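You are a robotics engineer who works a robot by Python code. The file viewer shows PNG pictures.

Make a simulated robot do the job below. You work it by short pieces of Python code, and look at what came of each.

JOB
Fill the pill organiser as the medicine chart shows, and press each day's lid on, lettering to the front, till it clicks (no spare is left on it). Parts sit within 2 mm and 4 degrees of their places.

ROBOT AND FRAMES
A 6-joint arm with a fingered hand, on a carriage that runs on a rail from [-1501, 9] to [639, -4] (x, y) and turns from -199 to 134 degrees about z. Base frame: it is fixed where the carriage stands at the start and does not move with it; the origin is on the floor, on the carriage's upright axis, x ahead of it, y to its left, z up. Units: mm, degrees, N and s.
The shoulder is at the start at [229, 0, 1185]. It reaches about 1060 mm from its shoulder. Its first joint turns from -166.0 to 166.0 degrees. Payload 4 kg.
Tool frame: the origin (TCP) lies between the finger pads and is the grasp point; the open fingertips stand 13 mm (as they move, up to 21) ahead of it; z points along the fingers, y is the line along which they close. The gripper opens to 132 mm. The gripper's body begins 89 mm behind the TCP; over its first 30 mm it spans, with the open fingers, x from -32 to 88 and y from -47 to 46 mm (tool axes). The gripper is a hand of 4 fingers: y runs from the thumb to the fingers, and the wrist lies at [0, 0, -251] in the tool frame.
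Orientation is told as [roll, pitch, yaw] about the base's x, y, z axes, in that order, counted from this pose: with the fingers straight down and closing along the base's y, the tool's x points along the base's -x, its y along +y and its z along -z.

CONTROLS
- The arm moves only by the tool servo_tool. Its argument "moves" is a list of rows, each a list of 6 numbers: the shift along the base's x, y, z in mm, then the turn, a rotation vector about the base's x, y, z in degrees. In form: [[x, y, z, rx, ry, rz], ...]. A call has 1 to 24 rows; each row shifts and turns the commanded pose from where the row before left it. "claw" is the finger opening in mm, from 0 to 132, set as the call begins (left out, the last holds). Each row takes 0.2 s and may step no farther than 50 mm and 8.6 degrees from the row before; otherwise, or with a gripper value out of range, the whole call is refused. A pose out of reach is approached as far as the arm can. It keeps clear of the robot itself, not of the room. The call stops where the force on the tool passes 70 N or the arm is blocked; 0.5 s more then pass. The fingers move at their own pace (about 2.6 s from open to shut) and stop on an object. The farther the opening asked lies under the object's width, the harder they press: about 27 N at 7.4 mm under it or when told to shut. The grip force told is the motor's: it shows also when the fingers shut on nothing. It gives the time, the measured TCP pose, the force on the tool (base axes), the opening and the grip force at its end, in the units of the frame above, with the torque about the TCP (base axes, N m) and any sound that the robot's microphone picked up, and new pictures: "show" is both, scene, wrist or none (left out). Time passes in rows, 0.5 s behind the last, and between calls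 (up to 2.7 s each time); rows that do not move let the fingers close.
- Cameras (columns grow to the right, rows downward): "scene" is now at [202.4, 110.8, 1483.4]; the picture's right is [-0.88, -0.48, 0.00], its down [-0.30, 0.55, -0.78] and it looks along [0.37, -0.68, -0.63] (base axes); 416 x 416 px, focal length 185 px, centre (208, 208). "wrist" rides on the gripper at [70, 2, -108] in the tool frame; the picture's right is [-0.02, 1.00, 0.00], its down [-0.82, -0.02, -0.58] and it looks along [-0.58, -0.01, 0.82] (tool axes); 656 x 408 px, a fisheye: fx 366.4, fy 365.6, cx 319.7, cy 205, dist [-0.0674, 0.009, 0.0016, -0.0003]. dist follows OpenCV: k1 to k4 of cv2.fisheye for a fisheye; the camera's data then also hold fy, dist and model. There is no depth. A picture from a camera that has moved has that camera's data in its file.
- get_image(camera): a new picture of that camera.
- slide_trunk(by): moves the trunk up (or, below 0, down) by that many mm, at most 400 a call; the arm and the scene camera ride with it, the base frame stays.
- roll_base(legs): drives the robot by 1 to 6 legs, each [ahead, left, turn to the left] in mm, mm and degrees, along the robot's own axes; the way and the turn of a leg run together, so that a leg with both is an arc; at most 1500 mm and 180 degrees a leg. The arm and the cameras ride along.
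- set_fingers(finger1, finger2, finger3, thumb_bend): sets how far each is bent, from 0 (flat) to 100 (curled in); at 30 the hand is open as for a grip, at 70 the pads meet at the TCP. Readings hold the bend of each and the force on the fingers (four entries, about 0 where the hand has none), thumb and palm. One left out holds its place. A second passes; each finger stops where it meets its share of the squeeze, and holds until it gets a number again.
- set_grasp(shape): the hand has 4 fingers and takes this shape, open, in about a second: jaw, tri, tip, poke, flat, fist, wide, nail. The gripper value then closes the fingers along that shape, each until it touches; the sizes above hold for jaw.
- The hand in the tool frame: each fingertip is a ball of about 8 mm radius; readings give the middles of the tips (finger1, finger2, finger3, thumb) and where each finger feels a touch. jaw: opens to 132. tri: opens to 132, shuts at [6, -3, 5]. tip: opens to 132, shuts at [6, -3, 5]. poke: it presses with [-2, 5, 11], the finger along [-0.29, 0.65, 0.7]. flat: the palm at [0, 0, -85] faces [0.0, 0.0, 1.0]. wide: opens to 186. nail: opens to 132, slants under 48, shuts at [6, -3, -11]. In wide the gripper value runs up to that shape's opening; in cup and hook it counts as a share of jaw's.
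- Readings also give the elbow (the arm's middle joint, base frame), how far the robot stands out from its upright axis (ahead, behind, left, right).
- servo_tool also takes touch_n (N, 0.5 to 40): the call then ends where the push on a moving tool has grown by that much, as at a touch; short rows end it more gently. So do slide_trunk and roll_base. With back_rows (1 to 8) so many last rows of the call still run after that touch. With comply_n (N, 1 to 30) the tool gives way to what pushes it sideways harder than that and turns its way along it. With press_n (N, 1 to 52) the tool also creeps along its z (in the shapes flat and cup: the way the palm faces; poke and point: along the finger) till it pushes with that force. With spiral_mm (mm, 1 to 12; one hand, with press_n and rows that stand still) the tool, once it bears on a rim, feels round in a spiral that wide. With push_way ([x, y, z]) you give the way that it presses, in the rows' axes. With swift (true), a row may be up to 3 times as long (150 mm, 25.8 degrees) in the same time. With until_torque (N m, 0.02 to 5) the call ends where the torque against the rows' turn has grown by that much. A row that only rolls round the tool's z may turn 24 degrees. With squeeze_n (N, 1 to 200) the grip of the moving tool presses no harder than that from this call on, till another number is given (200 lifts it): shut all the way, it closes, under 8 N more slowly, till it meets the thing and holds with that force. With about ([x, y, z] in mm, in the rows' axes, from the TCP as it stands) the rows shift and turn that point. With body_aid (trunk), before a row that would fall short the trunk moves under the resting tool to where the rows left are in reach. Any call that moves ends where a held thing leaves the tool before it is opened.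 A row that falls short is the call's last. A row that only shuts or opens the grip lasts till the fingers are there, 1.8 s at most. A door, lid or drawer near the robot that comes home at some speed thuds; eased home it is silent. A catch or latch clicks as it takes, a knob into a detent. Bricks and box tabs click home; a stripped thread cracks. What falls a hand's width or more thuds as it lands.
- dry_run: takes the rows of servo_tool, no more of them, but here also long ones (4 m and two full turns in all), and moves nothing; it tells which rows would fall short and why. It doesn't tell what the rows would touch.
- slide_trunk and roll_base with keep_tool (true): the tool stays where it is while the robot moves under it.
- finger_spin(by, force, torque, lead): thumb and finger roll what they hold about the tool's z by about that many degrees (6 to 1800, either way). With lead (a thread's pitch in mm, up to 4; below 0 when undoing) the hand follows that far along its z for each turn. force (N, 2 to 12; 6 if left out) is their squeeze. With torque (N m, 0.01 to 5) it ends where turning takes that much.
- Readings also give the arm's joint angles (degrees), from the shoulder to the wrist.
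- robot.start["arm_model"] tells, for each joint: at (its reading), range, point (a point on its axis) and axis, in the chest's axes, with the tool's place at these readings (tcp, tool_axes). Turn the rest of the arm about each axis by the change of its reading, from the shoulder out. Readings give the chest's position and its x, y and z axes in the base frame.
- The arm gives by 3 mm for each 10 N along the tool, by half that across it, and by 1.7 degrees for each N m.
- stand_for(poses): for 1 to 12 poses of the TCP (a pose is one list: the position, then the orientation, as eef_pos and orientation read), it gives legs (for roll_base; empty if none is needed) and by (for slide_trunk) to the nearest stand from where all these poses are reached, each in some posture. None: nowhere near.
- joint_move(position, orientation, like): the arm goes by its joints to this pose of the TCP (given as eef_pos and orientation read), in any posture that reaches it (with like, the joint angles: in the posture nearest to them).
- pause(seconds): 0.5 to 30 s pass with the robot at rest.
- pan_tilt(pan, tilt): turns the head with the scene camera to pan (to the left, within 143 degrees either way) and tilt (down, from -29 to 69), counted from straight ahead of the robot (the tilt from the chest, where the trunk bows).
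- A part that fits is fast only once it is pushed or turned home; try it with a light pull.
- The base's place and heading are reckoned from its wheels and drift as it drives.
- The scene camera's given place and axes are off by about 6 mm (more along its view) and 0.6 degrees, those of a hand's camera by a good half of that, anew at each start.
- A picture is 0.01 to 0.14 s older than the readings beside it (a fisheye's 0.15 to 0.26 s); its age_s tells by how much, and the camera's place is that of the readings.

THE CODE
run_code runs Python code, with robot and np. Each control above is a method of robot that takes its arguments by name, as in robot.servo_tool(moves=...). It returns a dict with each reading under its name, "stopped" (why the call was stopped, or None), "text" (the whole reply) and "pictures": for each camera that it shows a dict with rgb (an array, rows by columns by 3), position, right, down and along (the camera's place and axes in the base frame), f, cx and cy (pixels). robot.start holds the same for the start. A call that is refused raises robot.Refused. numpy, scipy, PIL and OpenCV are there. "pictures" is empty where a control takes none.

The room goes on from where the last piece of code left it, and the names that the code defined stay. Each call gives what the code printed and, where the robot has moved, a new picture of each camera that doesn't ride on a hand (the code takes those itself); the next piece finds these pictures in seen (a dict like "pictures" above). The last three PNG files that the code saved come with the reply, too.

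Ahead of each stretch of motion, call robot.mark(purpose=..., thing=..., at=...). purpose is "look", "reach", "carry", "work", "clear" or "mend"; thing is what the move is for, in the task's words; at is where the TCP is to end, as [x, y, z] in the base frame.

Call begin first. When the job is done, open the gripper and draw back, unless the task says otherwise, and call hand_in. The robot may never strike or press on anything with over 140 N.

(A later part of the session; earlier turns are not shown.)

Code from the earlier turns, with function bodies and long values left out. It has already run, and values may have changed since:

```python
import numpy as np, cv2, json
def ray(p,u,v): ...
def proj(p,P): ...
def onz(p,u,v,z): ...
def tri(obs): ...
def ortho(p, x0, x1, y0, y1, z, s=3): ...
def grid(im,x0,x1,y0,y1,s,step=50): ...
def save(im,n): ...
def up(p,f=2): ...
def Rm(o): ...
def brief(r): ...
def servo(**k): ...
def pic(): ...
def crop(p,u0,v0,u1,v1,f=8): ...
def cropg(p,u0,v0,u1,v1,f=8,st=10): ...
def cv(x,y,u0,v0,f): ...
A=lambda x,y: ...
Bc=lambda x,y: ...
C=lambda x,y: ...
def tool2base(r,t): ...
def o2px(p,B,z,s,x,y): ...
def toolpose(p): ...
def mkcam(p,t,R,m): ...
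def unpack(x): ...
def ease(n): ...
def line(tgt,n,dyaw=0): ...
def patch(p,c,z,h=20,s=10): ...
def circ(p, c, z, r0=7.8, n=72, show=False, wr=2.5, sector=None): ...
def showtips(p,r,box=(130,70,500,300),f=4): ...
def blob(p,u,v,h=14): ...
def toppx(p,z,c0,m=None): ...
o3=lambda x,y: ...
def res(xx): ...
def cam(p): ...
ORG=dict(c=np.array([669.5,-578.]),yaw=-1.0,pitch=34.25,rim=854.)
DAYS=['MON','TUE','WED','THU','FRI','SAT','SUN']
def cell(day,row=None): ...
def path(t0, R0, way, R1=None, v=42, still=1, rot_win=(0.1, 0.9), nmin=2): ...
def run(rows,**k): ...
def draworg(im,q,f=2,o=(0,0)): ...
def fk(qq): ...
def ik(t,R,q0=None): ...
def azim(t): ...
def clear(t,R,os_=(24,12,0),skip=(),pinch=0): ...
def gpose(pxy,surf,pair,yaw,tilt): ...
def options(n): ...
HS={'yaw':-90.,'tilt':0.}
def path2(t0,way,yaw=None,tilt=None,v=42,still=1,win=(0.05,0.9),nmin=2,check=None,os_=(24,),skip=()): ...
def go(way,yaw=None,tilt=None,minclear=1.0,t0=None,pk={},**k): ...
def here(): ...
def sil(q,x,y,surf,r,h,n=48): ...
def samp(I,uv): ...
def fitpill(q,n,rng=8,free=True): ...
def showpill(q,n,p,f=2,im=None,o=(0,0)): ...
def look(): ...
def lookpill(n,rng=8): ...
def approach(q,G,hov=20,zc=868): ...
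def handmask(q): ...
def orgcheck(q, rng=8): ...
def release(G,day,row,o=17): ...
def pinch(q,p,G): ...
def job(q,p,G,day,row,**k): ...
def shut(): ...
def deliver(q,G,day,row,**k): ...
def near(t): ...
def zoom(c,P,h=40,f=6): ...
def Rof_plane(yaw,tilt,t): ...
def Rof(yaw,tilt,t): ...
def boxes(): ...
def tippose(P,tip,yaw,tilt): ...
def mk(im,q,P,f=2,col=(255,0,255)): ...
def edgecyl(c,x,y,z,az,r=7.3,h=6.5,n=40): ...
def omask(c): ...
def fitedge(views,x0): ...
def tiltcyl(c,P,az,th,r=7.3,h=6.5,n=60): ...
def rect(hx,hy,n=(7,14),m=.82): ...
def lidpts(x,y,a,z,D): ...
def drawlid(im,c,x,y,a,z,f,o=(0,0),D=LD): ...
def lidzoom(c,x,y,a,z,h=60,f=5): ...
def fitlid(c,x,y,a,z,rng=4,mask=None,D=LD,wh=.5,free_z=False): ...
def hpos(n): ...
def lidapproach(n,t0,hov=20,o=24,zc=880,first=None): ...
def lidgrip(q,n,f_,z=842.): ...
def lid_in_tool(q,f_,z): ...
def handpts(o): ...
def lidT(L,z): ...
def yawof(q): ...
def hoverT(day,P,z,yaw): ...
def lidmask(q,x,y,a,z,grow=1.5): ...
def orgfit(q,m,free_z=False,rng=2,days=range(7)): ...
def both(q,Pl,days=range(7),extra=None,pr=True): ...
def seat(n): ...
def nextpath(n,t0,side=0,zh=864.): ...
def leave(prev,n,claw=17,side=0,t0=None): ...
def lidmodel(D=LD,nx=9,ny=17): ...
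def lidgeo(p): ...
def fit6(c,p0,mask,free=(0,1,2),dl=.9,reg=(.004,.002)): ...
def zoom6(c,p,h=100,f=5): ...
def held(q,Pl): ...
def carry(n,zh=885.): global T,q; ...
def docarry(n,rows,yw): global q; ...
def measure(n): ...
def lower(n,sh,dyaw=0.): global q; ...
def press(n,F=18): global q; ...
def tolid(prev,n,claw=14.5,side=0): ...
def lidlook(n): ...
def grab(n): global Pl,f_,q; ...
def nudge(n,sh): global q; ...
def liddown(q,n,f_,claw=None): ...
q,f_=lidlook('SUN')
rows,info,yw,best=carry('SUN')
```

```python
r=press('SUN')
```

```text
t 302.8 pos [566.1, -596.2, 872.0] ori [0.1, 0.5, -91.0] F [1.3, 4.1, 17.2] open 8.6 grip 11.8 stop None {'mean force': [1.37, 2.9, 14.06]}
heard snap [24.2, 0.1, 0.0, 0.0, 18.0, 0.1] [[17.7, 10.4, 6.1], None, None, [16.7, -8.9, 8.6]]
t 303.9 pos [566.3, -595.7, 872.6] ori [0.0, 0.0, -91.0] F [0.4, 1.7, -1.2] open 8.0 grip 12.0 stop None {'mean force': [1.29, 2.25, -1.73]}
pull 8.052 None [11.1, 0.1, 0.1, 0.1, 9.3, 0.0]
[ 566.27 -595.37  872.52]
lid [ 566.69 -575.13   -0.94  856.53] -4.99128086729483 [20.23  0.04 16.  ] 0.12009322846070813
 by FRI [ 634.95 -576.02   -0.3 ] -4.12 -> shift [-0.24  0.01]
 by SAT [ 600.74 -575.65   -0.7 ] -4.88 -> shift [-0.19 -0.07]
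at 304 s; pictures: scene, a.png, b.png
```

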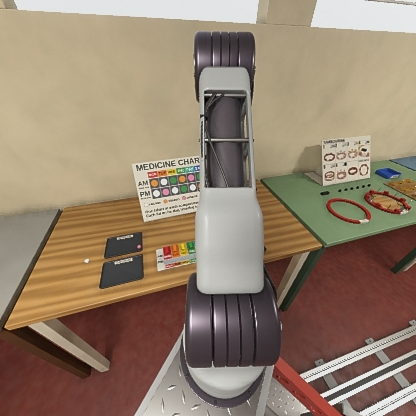

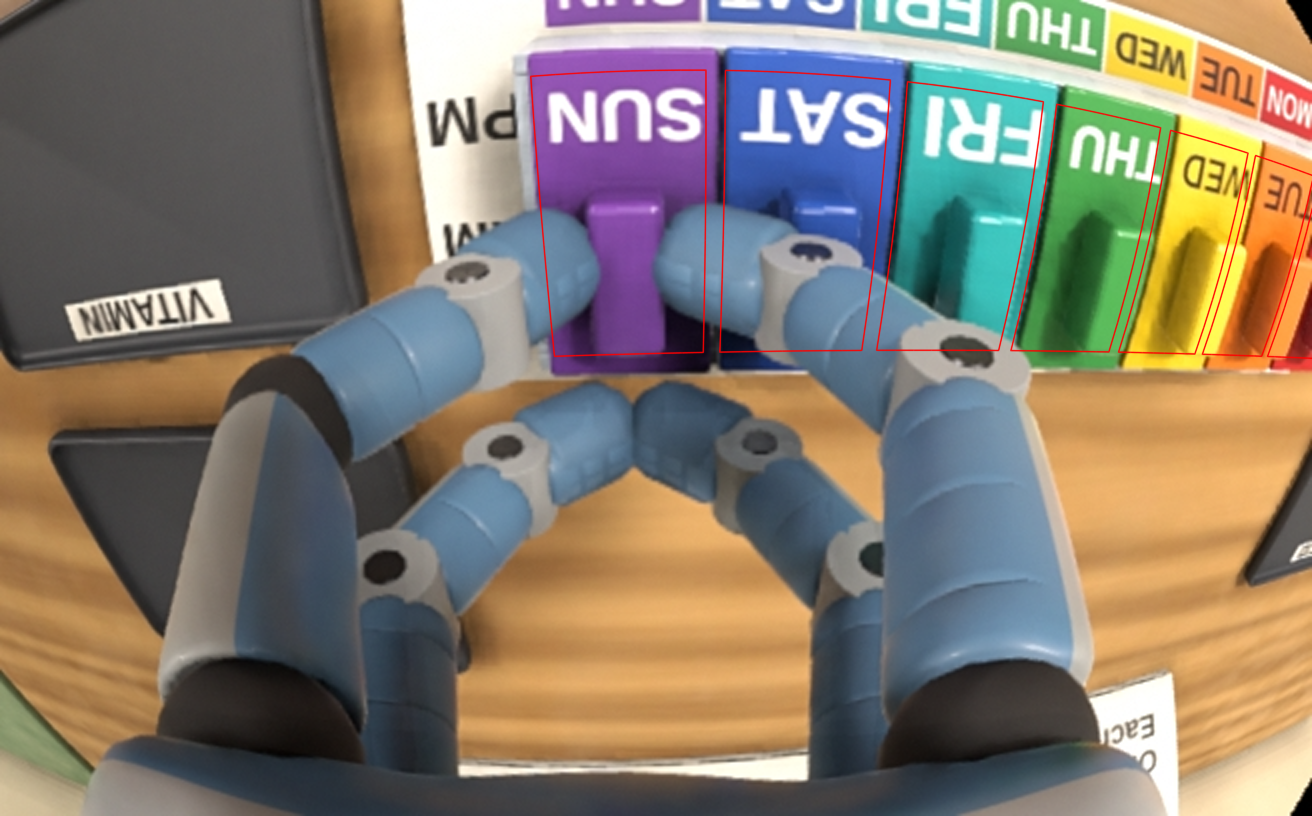

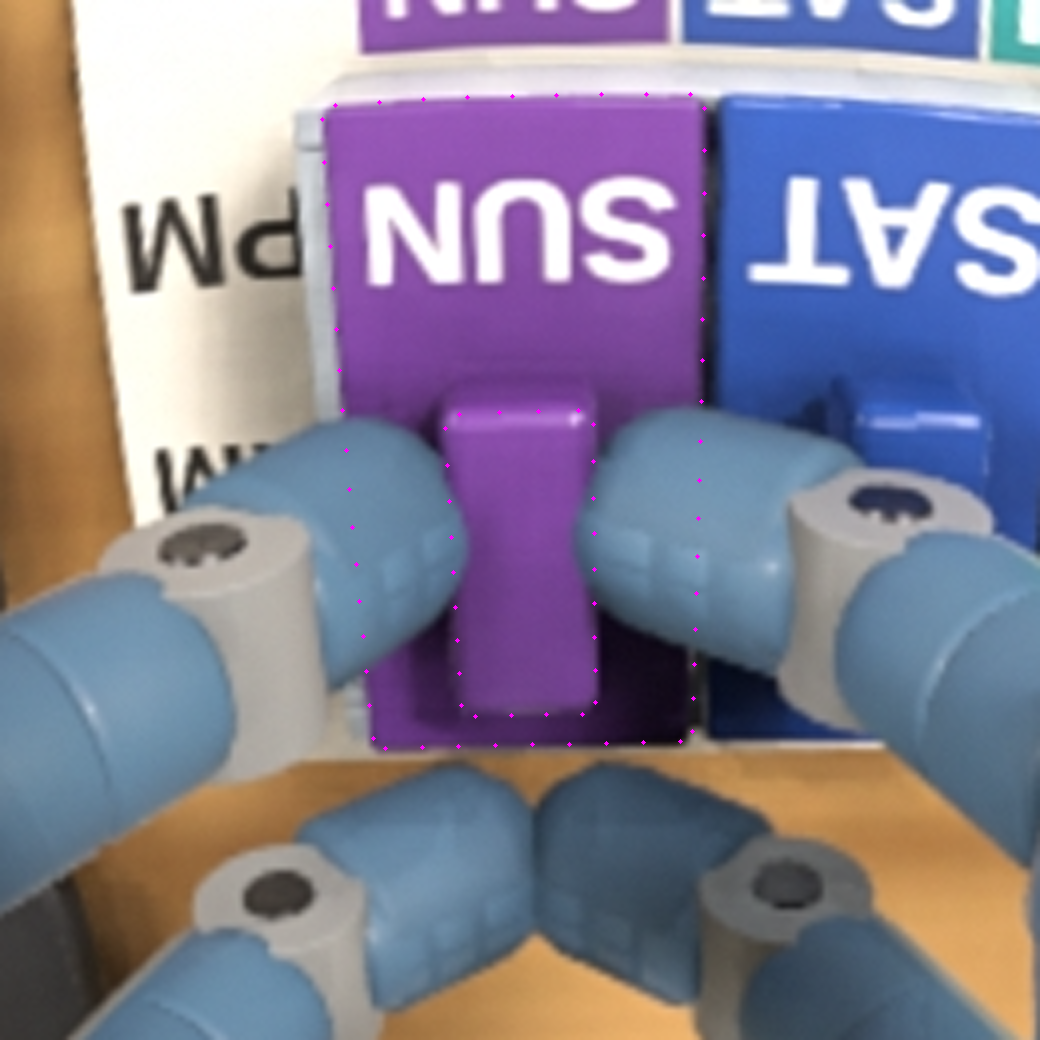

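```python
seat('SUN')
t0=q['t'].copy(); t1=t0+[-.6,0,25.]; TE=np.array([668.,-615.,1000.])
print(np.round(ik(TE,Rof(-90.8,0,TE)),1))
rows,info=path2(t1,[t1+[6,-1,35],TE],HS['yaw'],0,still=2,os_=(14,50,90)); print(info['n'],info['clear'])
assert info['clear'][0]>5
robot.mark(purpose='clear',thing='SUN lid',at=[float(x) for x in TE])
r=servo(moves=[[0,0,-.4,0,0,0],[-.6,0,.4,0,0,0],[0,0,1.,0,0,0],[0,0,9,0,0,0],[0,0,15,0,0,0]],claw=14.5); brief(r); print(r['finger forces'],r.get('heard'))
assert max(r['finger forces'])<1 and not r['stopped']
r=run(rows,claw=90); brief(r); print(r.get('heard'))
q=look(); save(up(q),'a.png')
```

```text
[ 47.   25.5 122.8   0.   31.7 -91.3]
6 (15.8, 'SATh')
t 306.0 pos [564.1, -596.3, 897.6] ori [0.0, -0.1, -91.0] F [0.0, -0.4, 0.7] open 13.7 grip 0.0 stop None {}
[0.0, 0.0, 0.0, 0.0, 0.1, 0.1] None
t 307.8 pos [668.4, -615.2, 1001.8] ori [0.0, -0.1, -91.0] F [0.2, 0.0, 0.2] open 86.4 grip 0.1 stop None {'mean force': [0.07, 0.09, 0.0]}
None
at 308 s; pictures: scene, a.png
```

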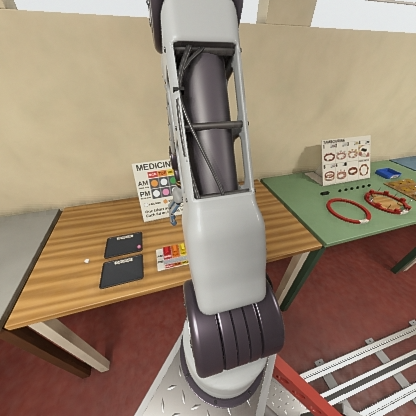

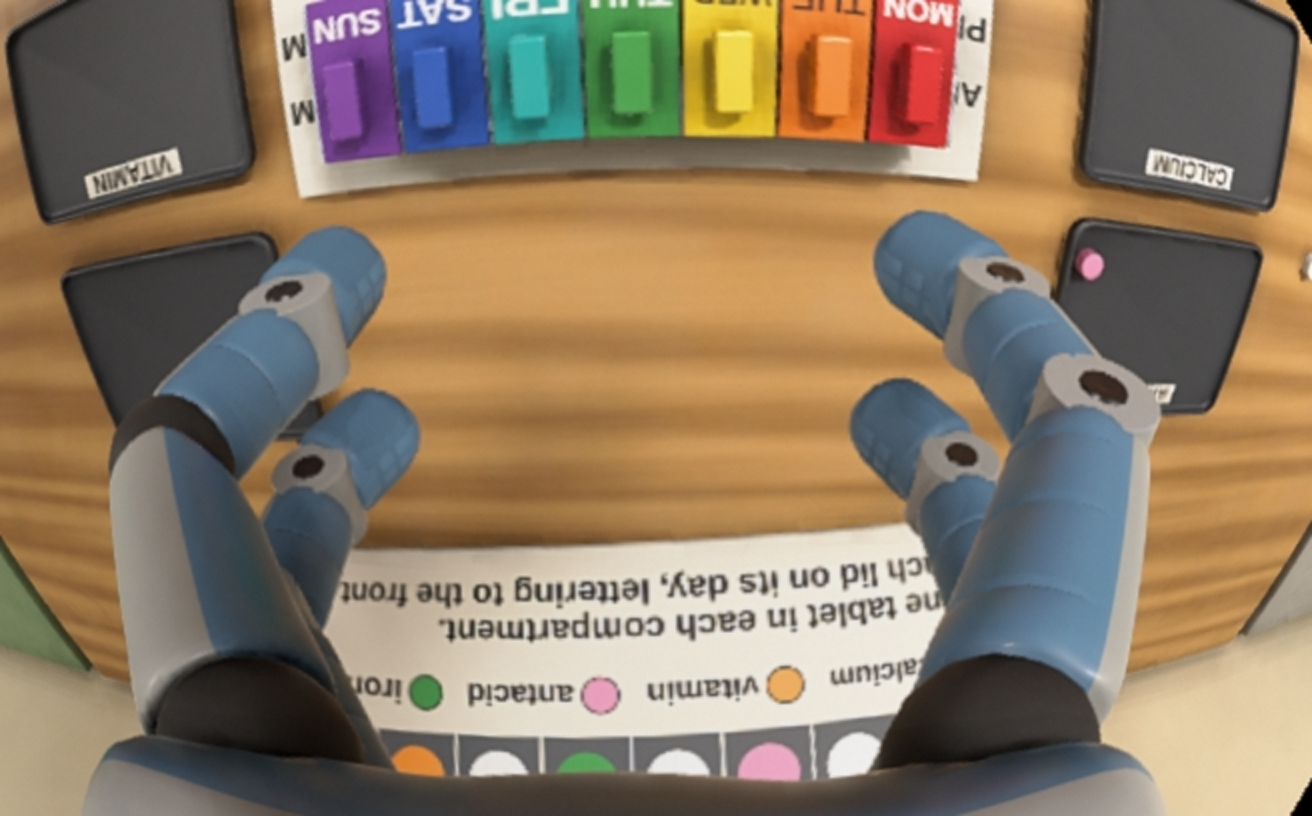

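```python
hm=handmask(q); F=[]
for k in DAYS:
    p,s=fit6(q,[*cell(k),ORG['yaw'],856.,0,0],hm); F.append(p[:3]); print(k,np.round(p[:3],2),round(s,2))
F=np.array(F); i=np.arange(7); 
for j,nm in ((0,'x'),(1,'y')):
    c=np.polyfit(i,F[:,j],1); print(nm,'step',round(c[0],2),'resid',np.round(F[:,j]-np.polyval(c,i),2))
print('yaw spread',np.round(F[:,2]-F[:,2].mean(),2))
save(crop(q,130,0,510,110,4),'a.png')
s_=robot.get_image(camera='scene')['pictures']['scene']; save(crop(s_,70,150,230,300,7),'b.png')
```

```text
MON [ 771.35 -578.86   -1.25] -4.6
TUE [ 737.32 -578.33   -1.01] -4.44
WED [ 703.18 -577.84   -0.64] -5.08
THU [ 669.37 -577.24   -1.4 ] -4.14
FRI [ 635.1  -576.97   -0.34] -3.8
SAT [ 601.85 -576.47   -1.26] -4.01
SUN [ 567.76 -576.02   -1.25] -4.38
x step -33.92 resid [ 0.17  0.06 -0.16 -0.05 -0.4   0.28  0.1 ]
y step 0.47 resid [-0.06 -0.01  0.02  0.15 -0.05 -0.02 -0.03]
yaw spread [-0.23  0.01  0.38 -0.38  0.69 -0.24 -0.23]
at 308 s; pictures: a.png, b.png
```

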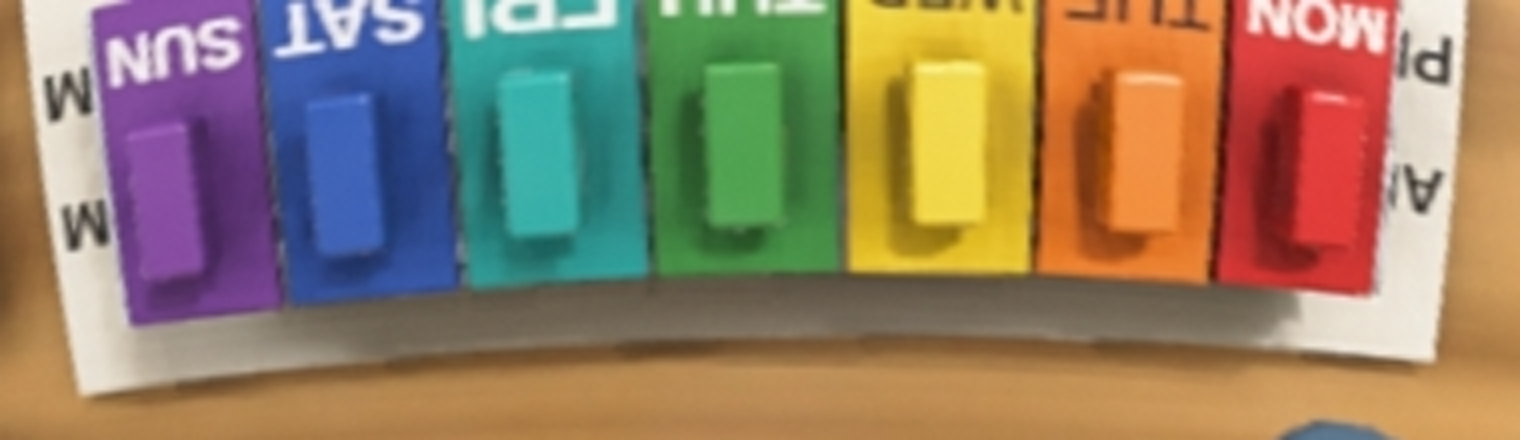

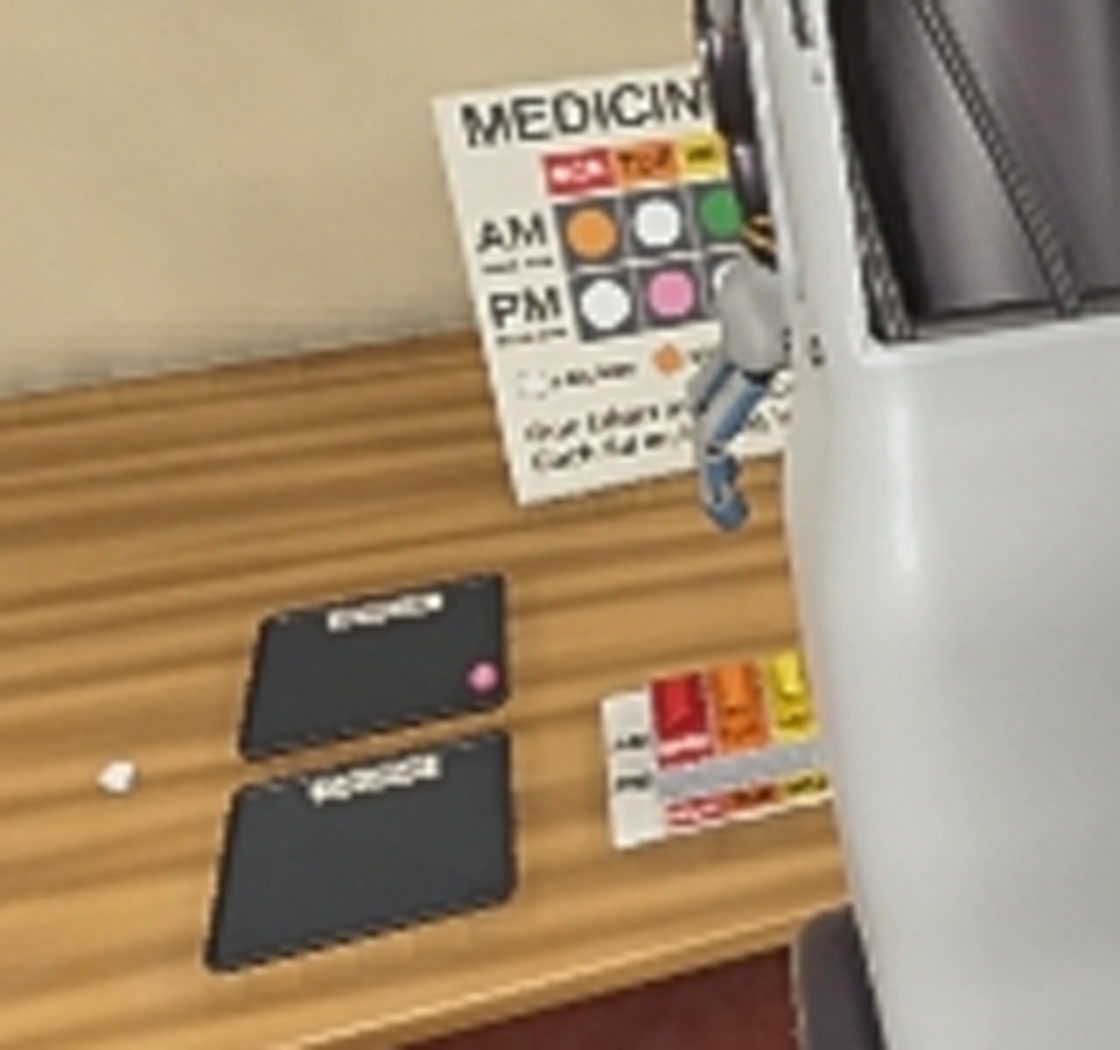

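Request:
hand_in()

```text
Handed in.
```

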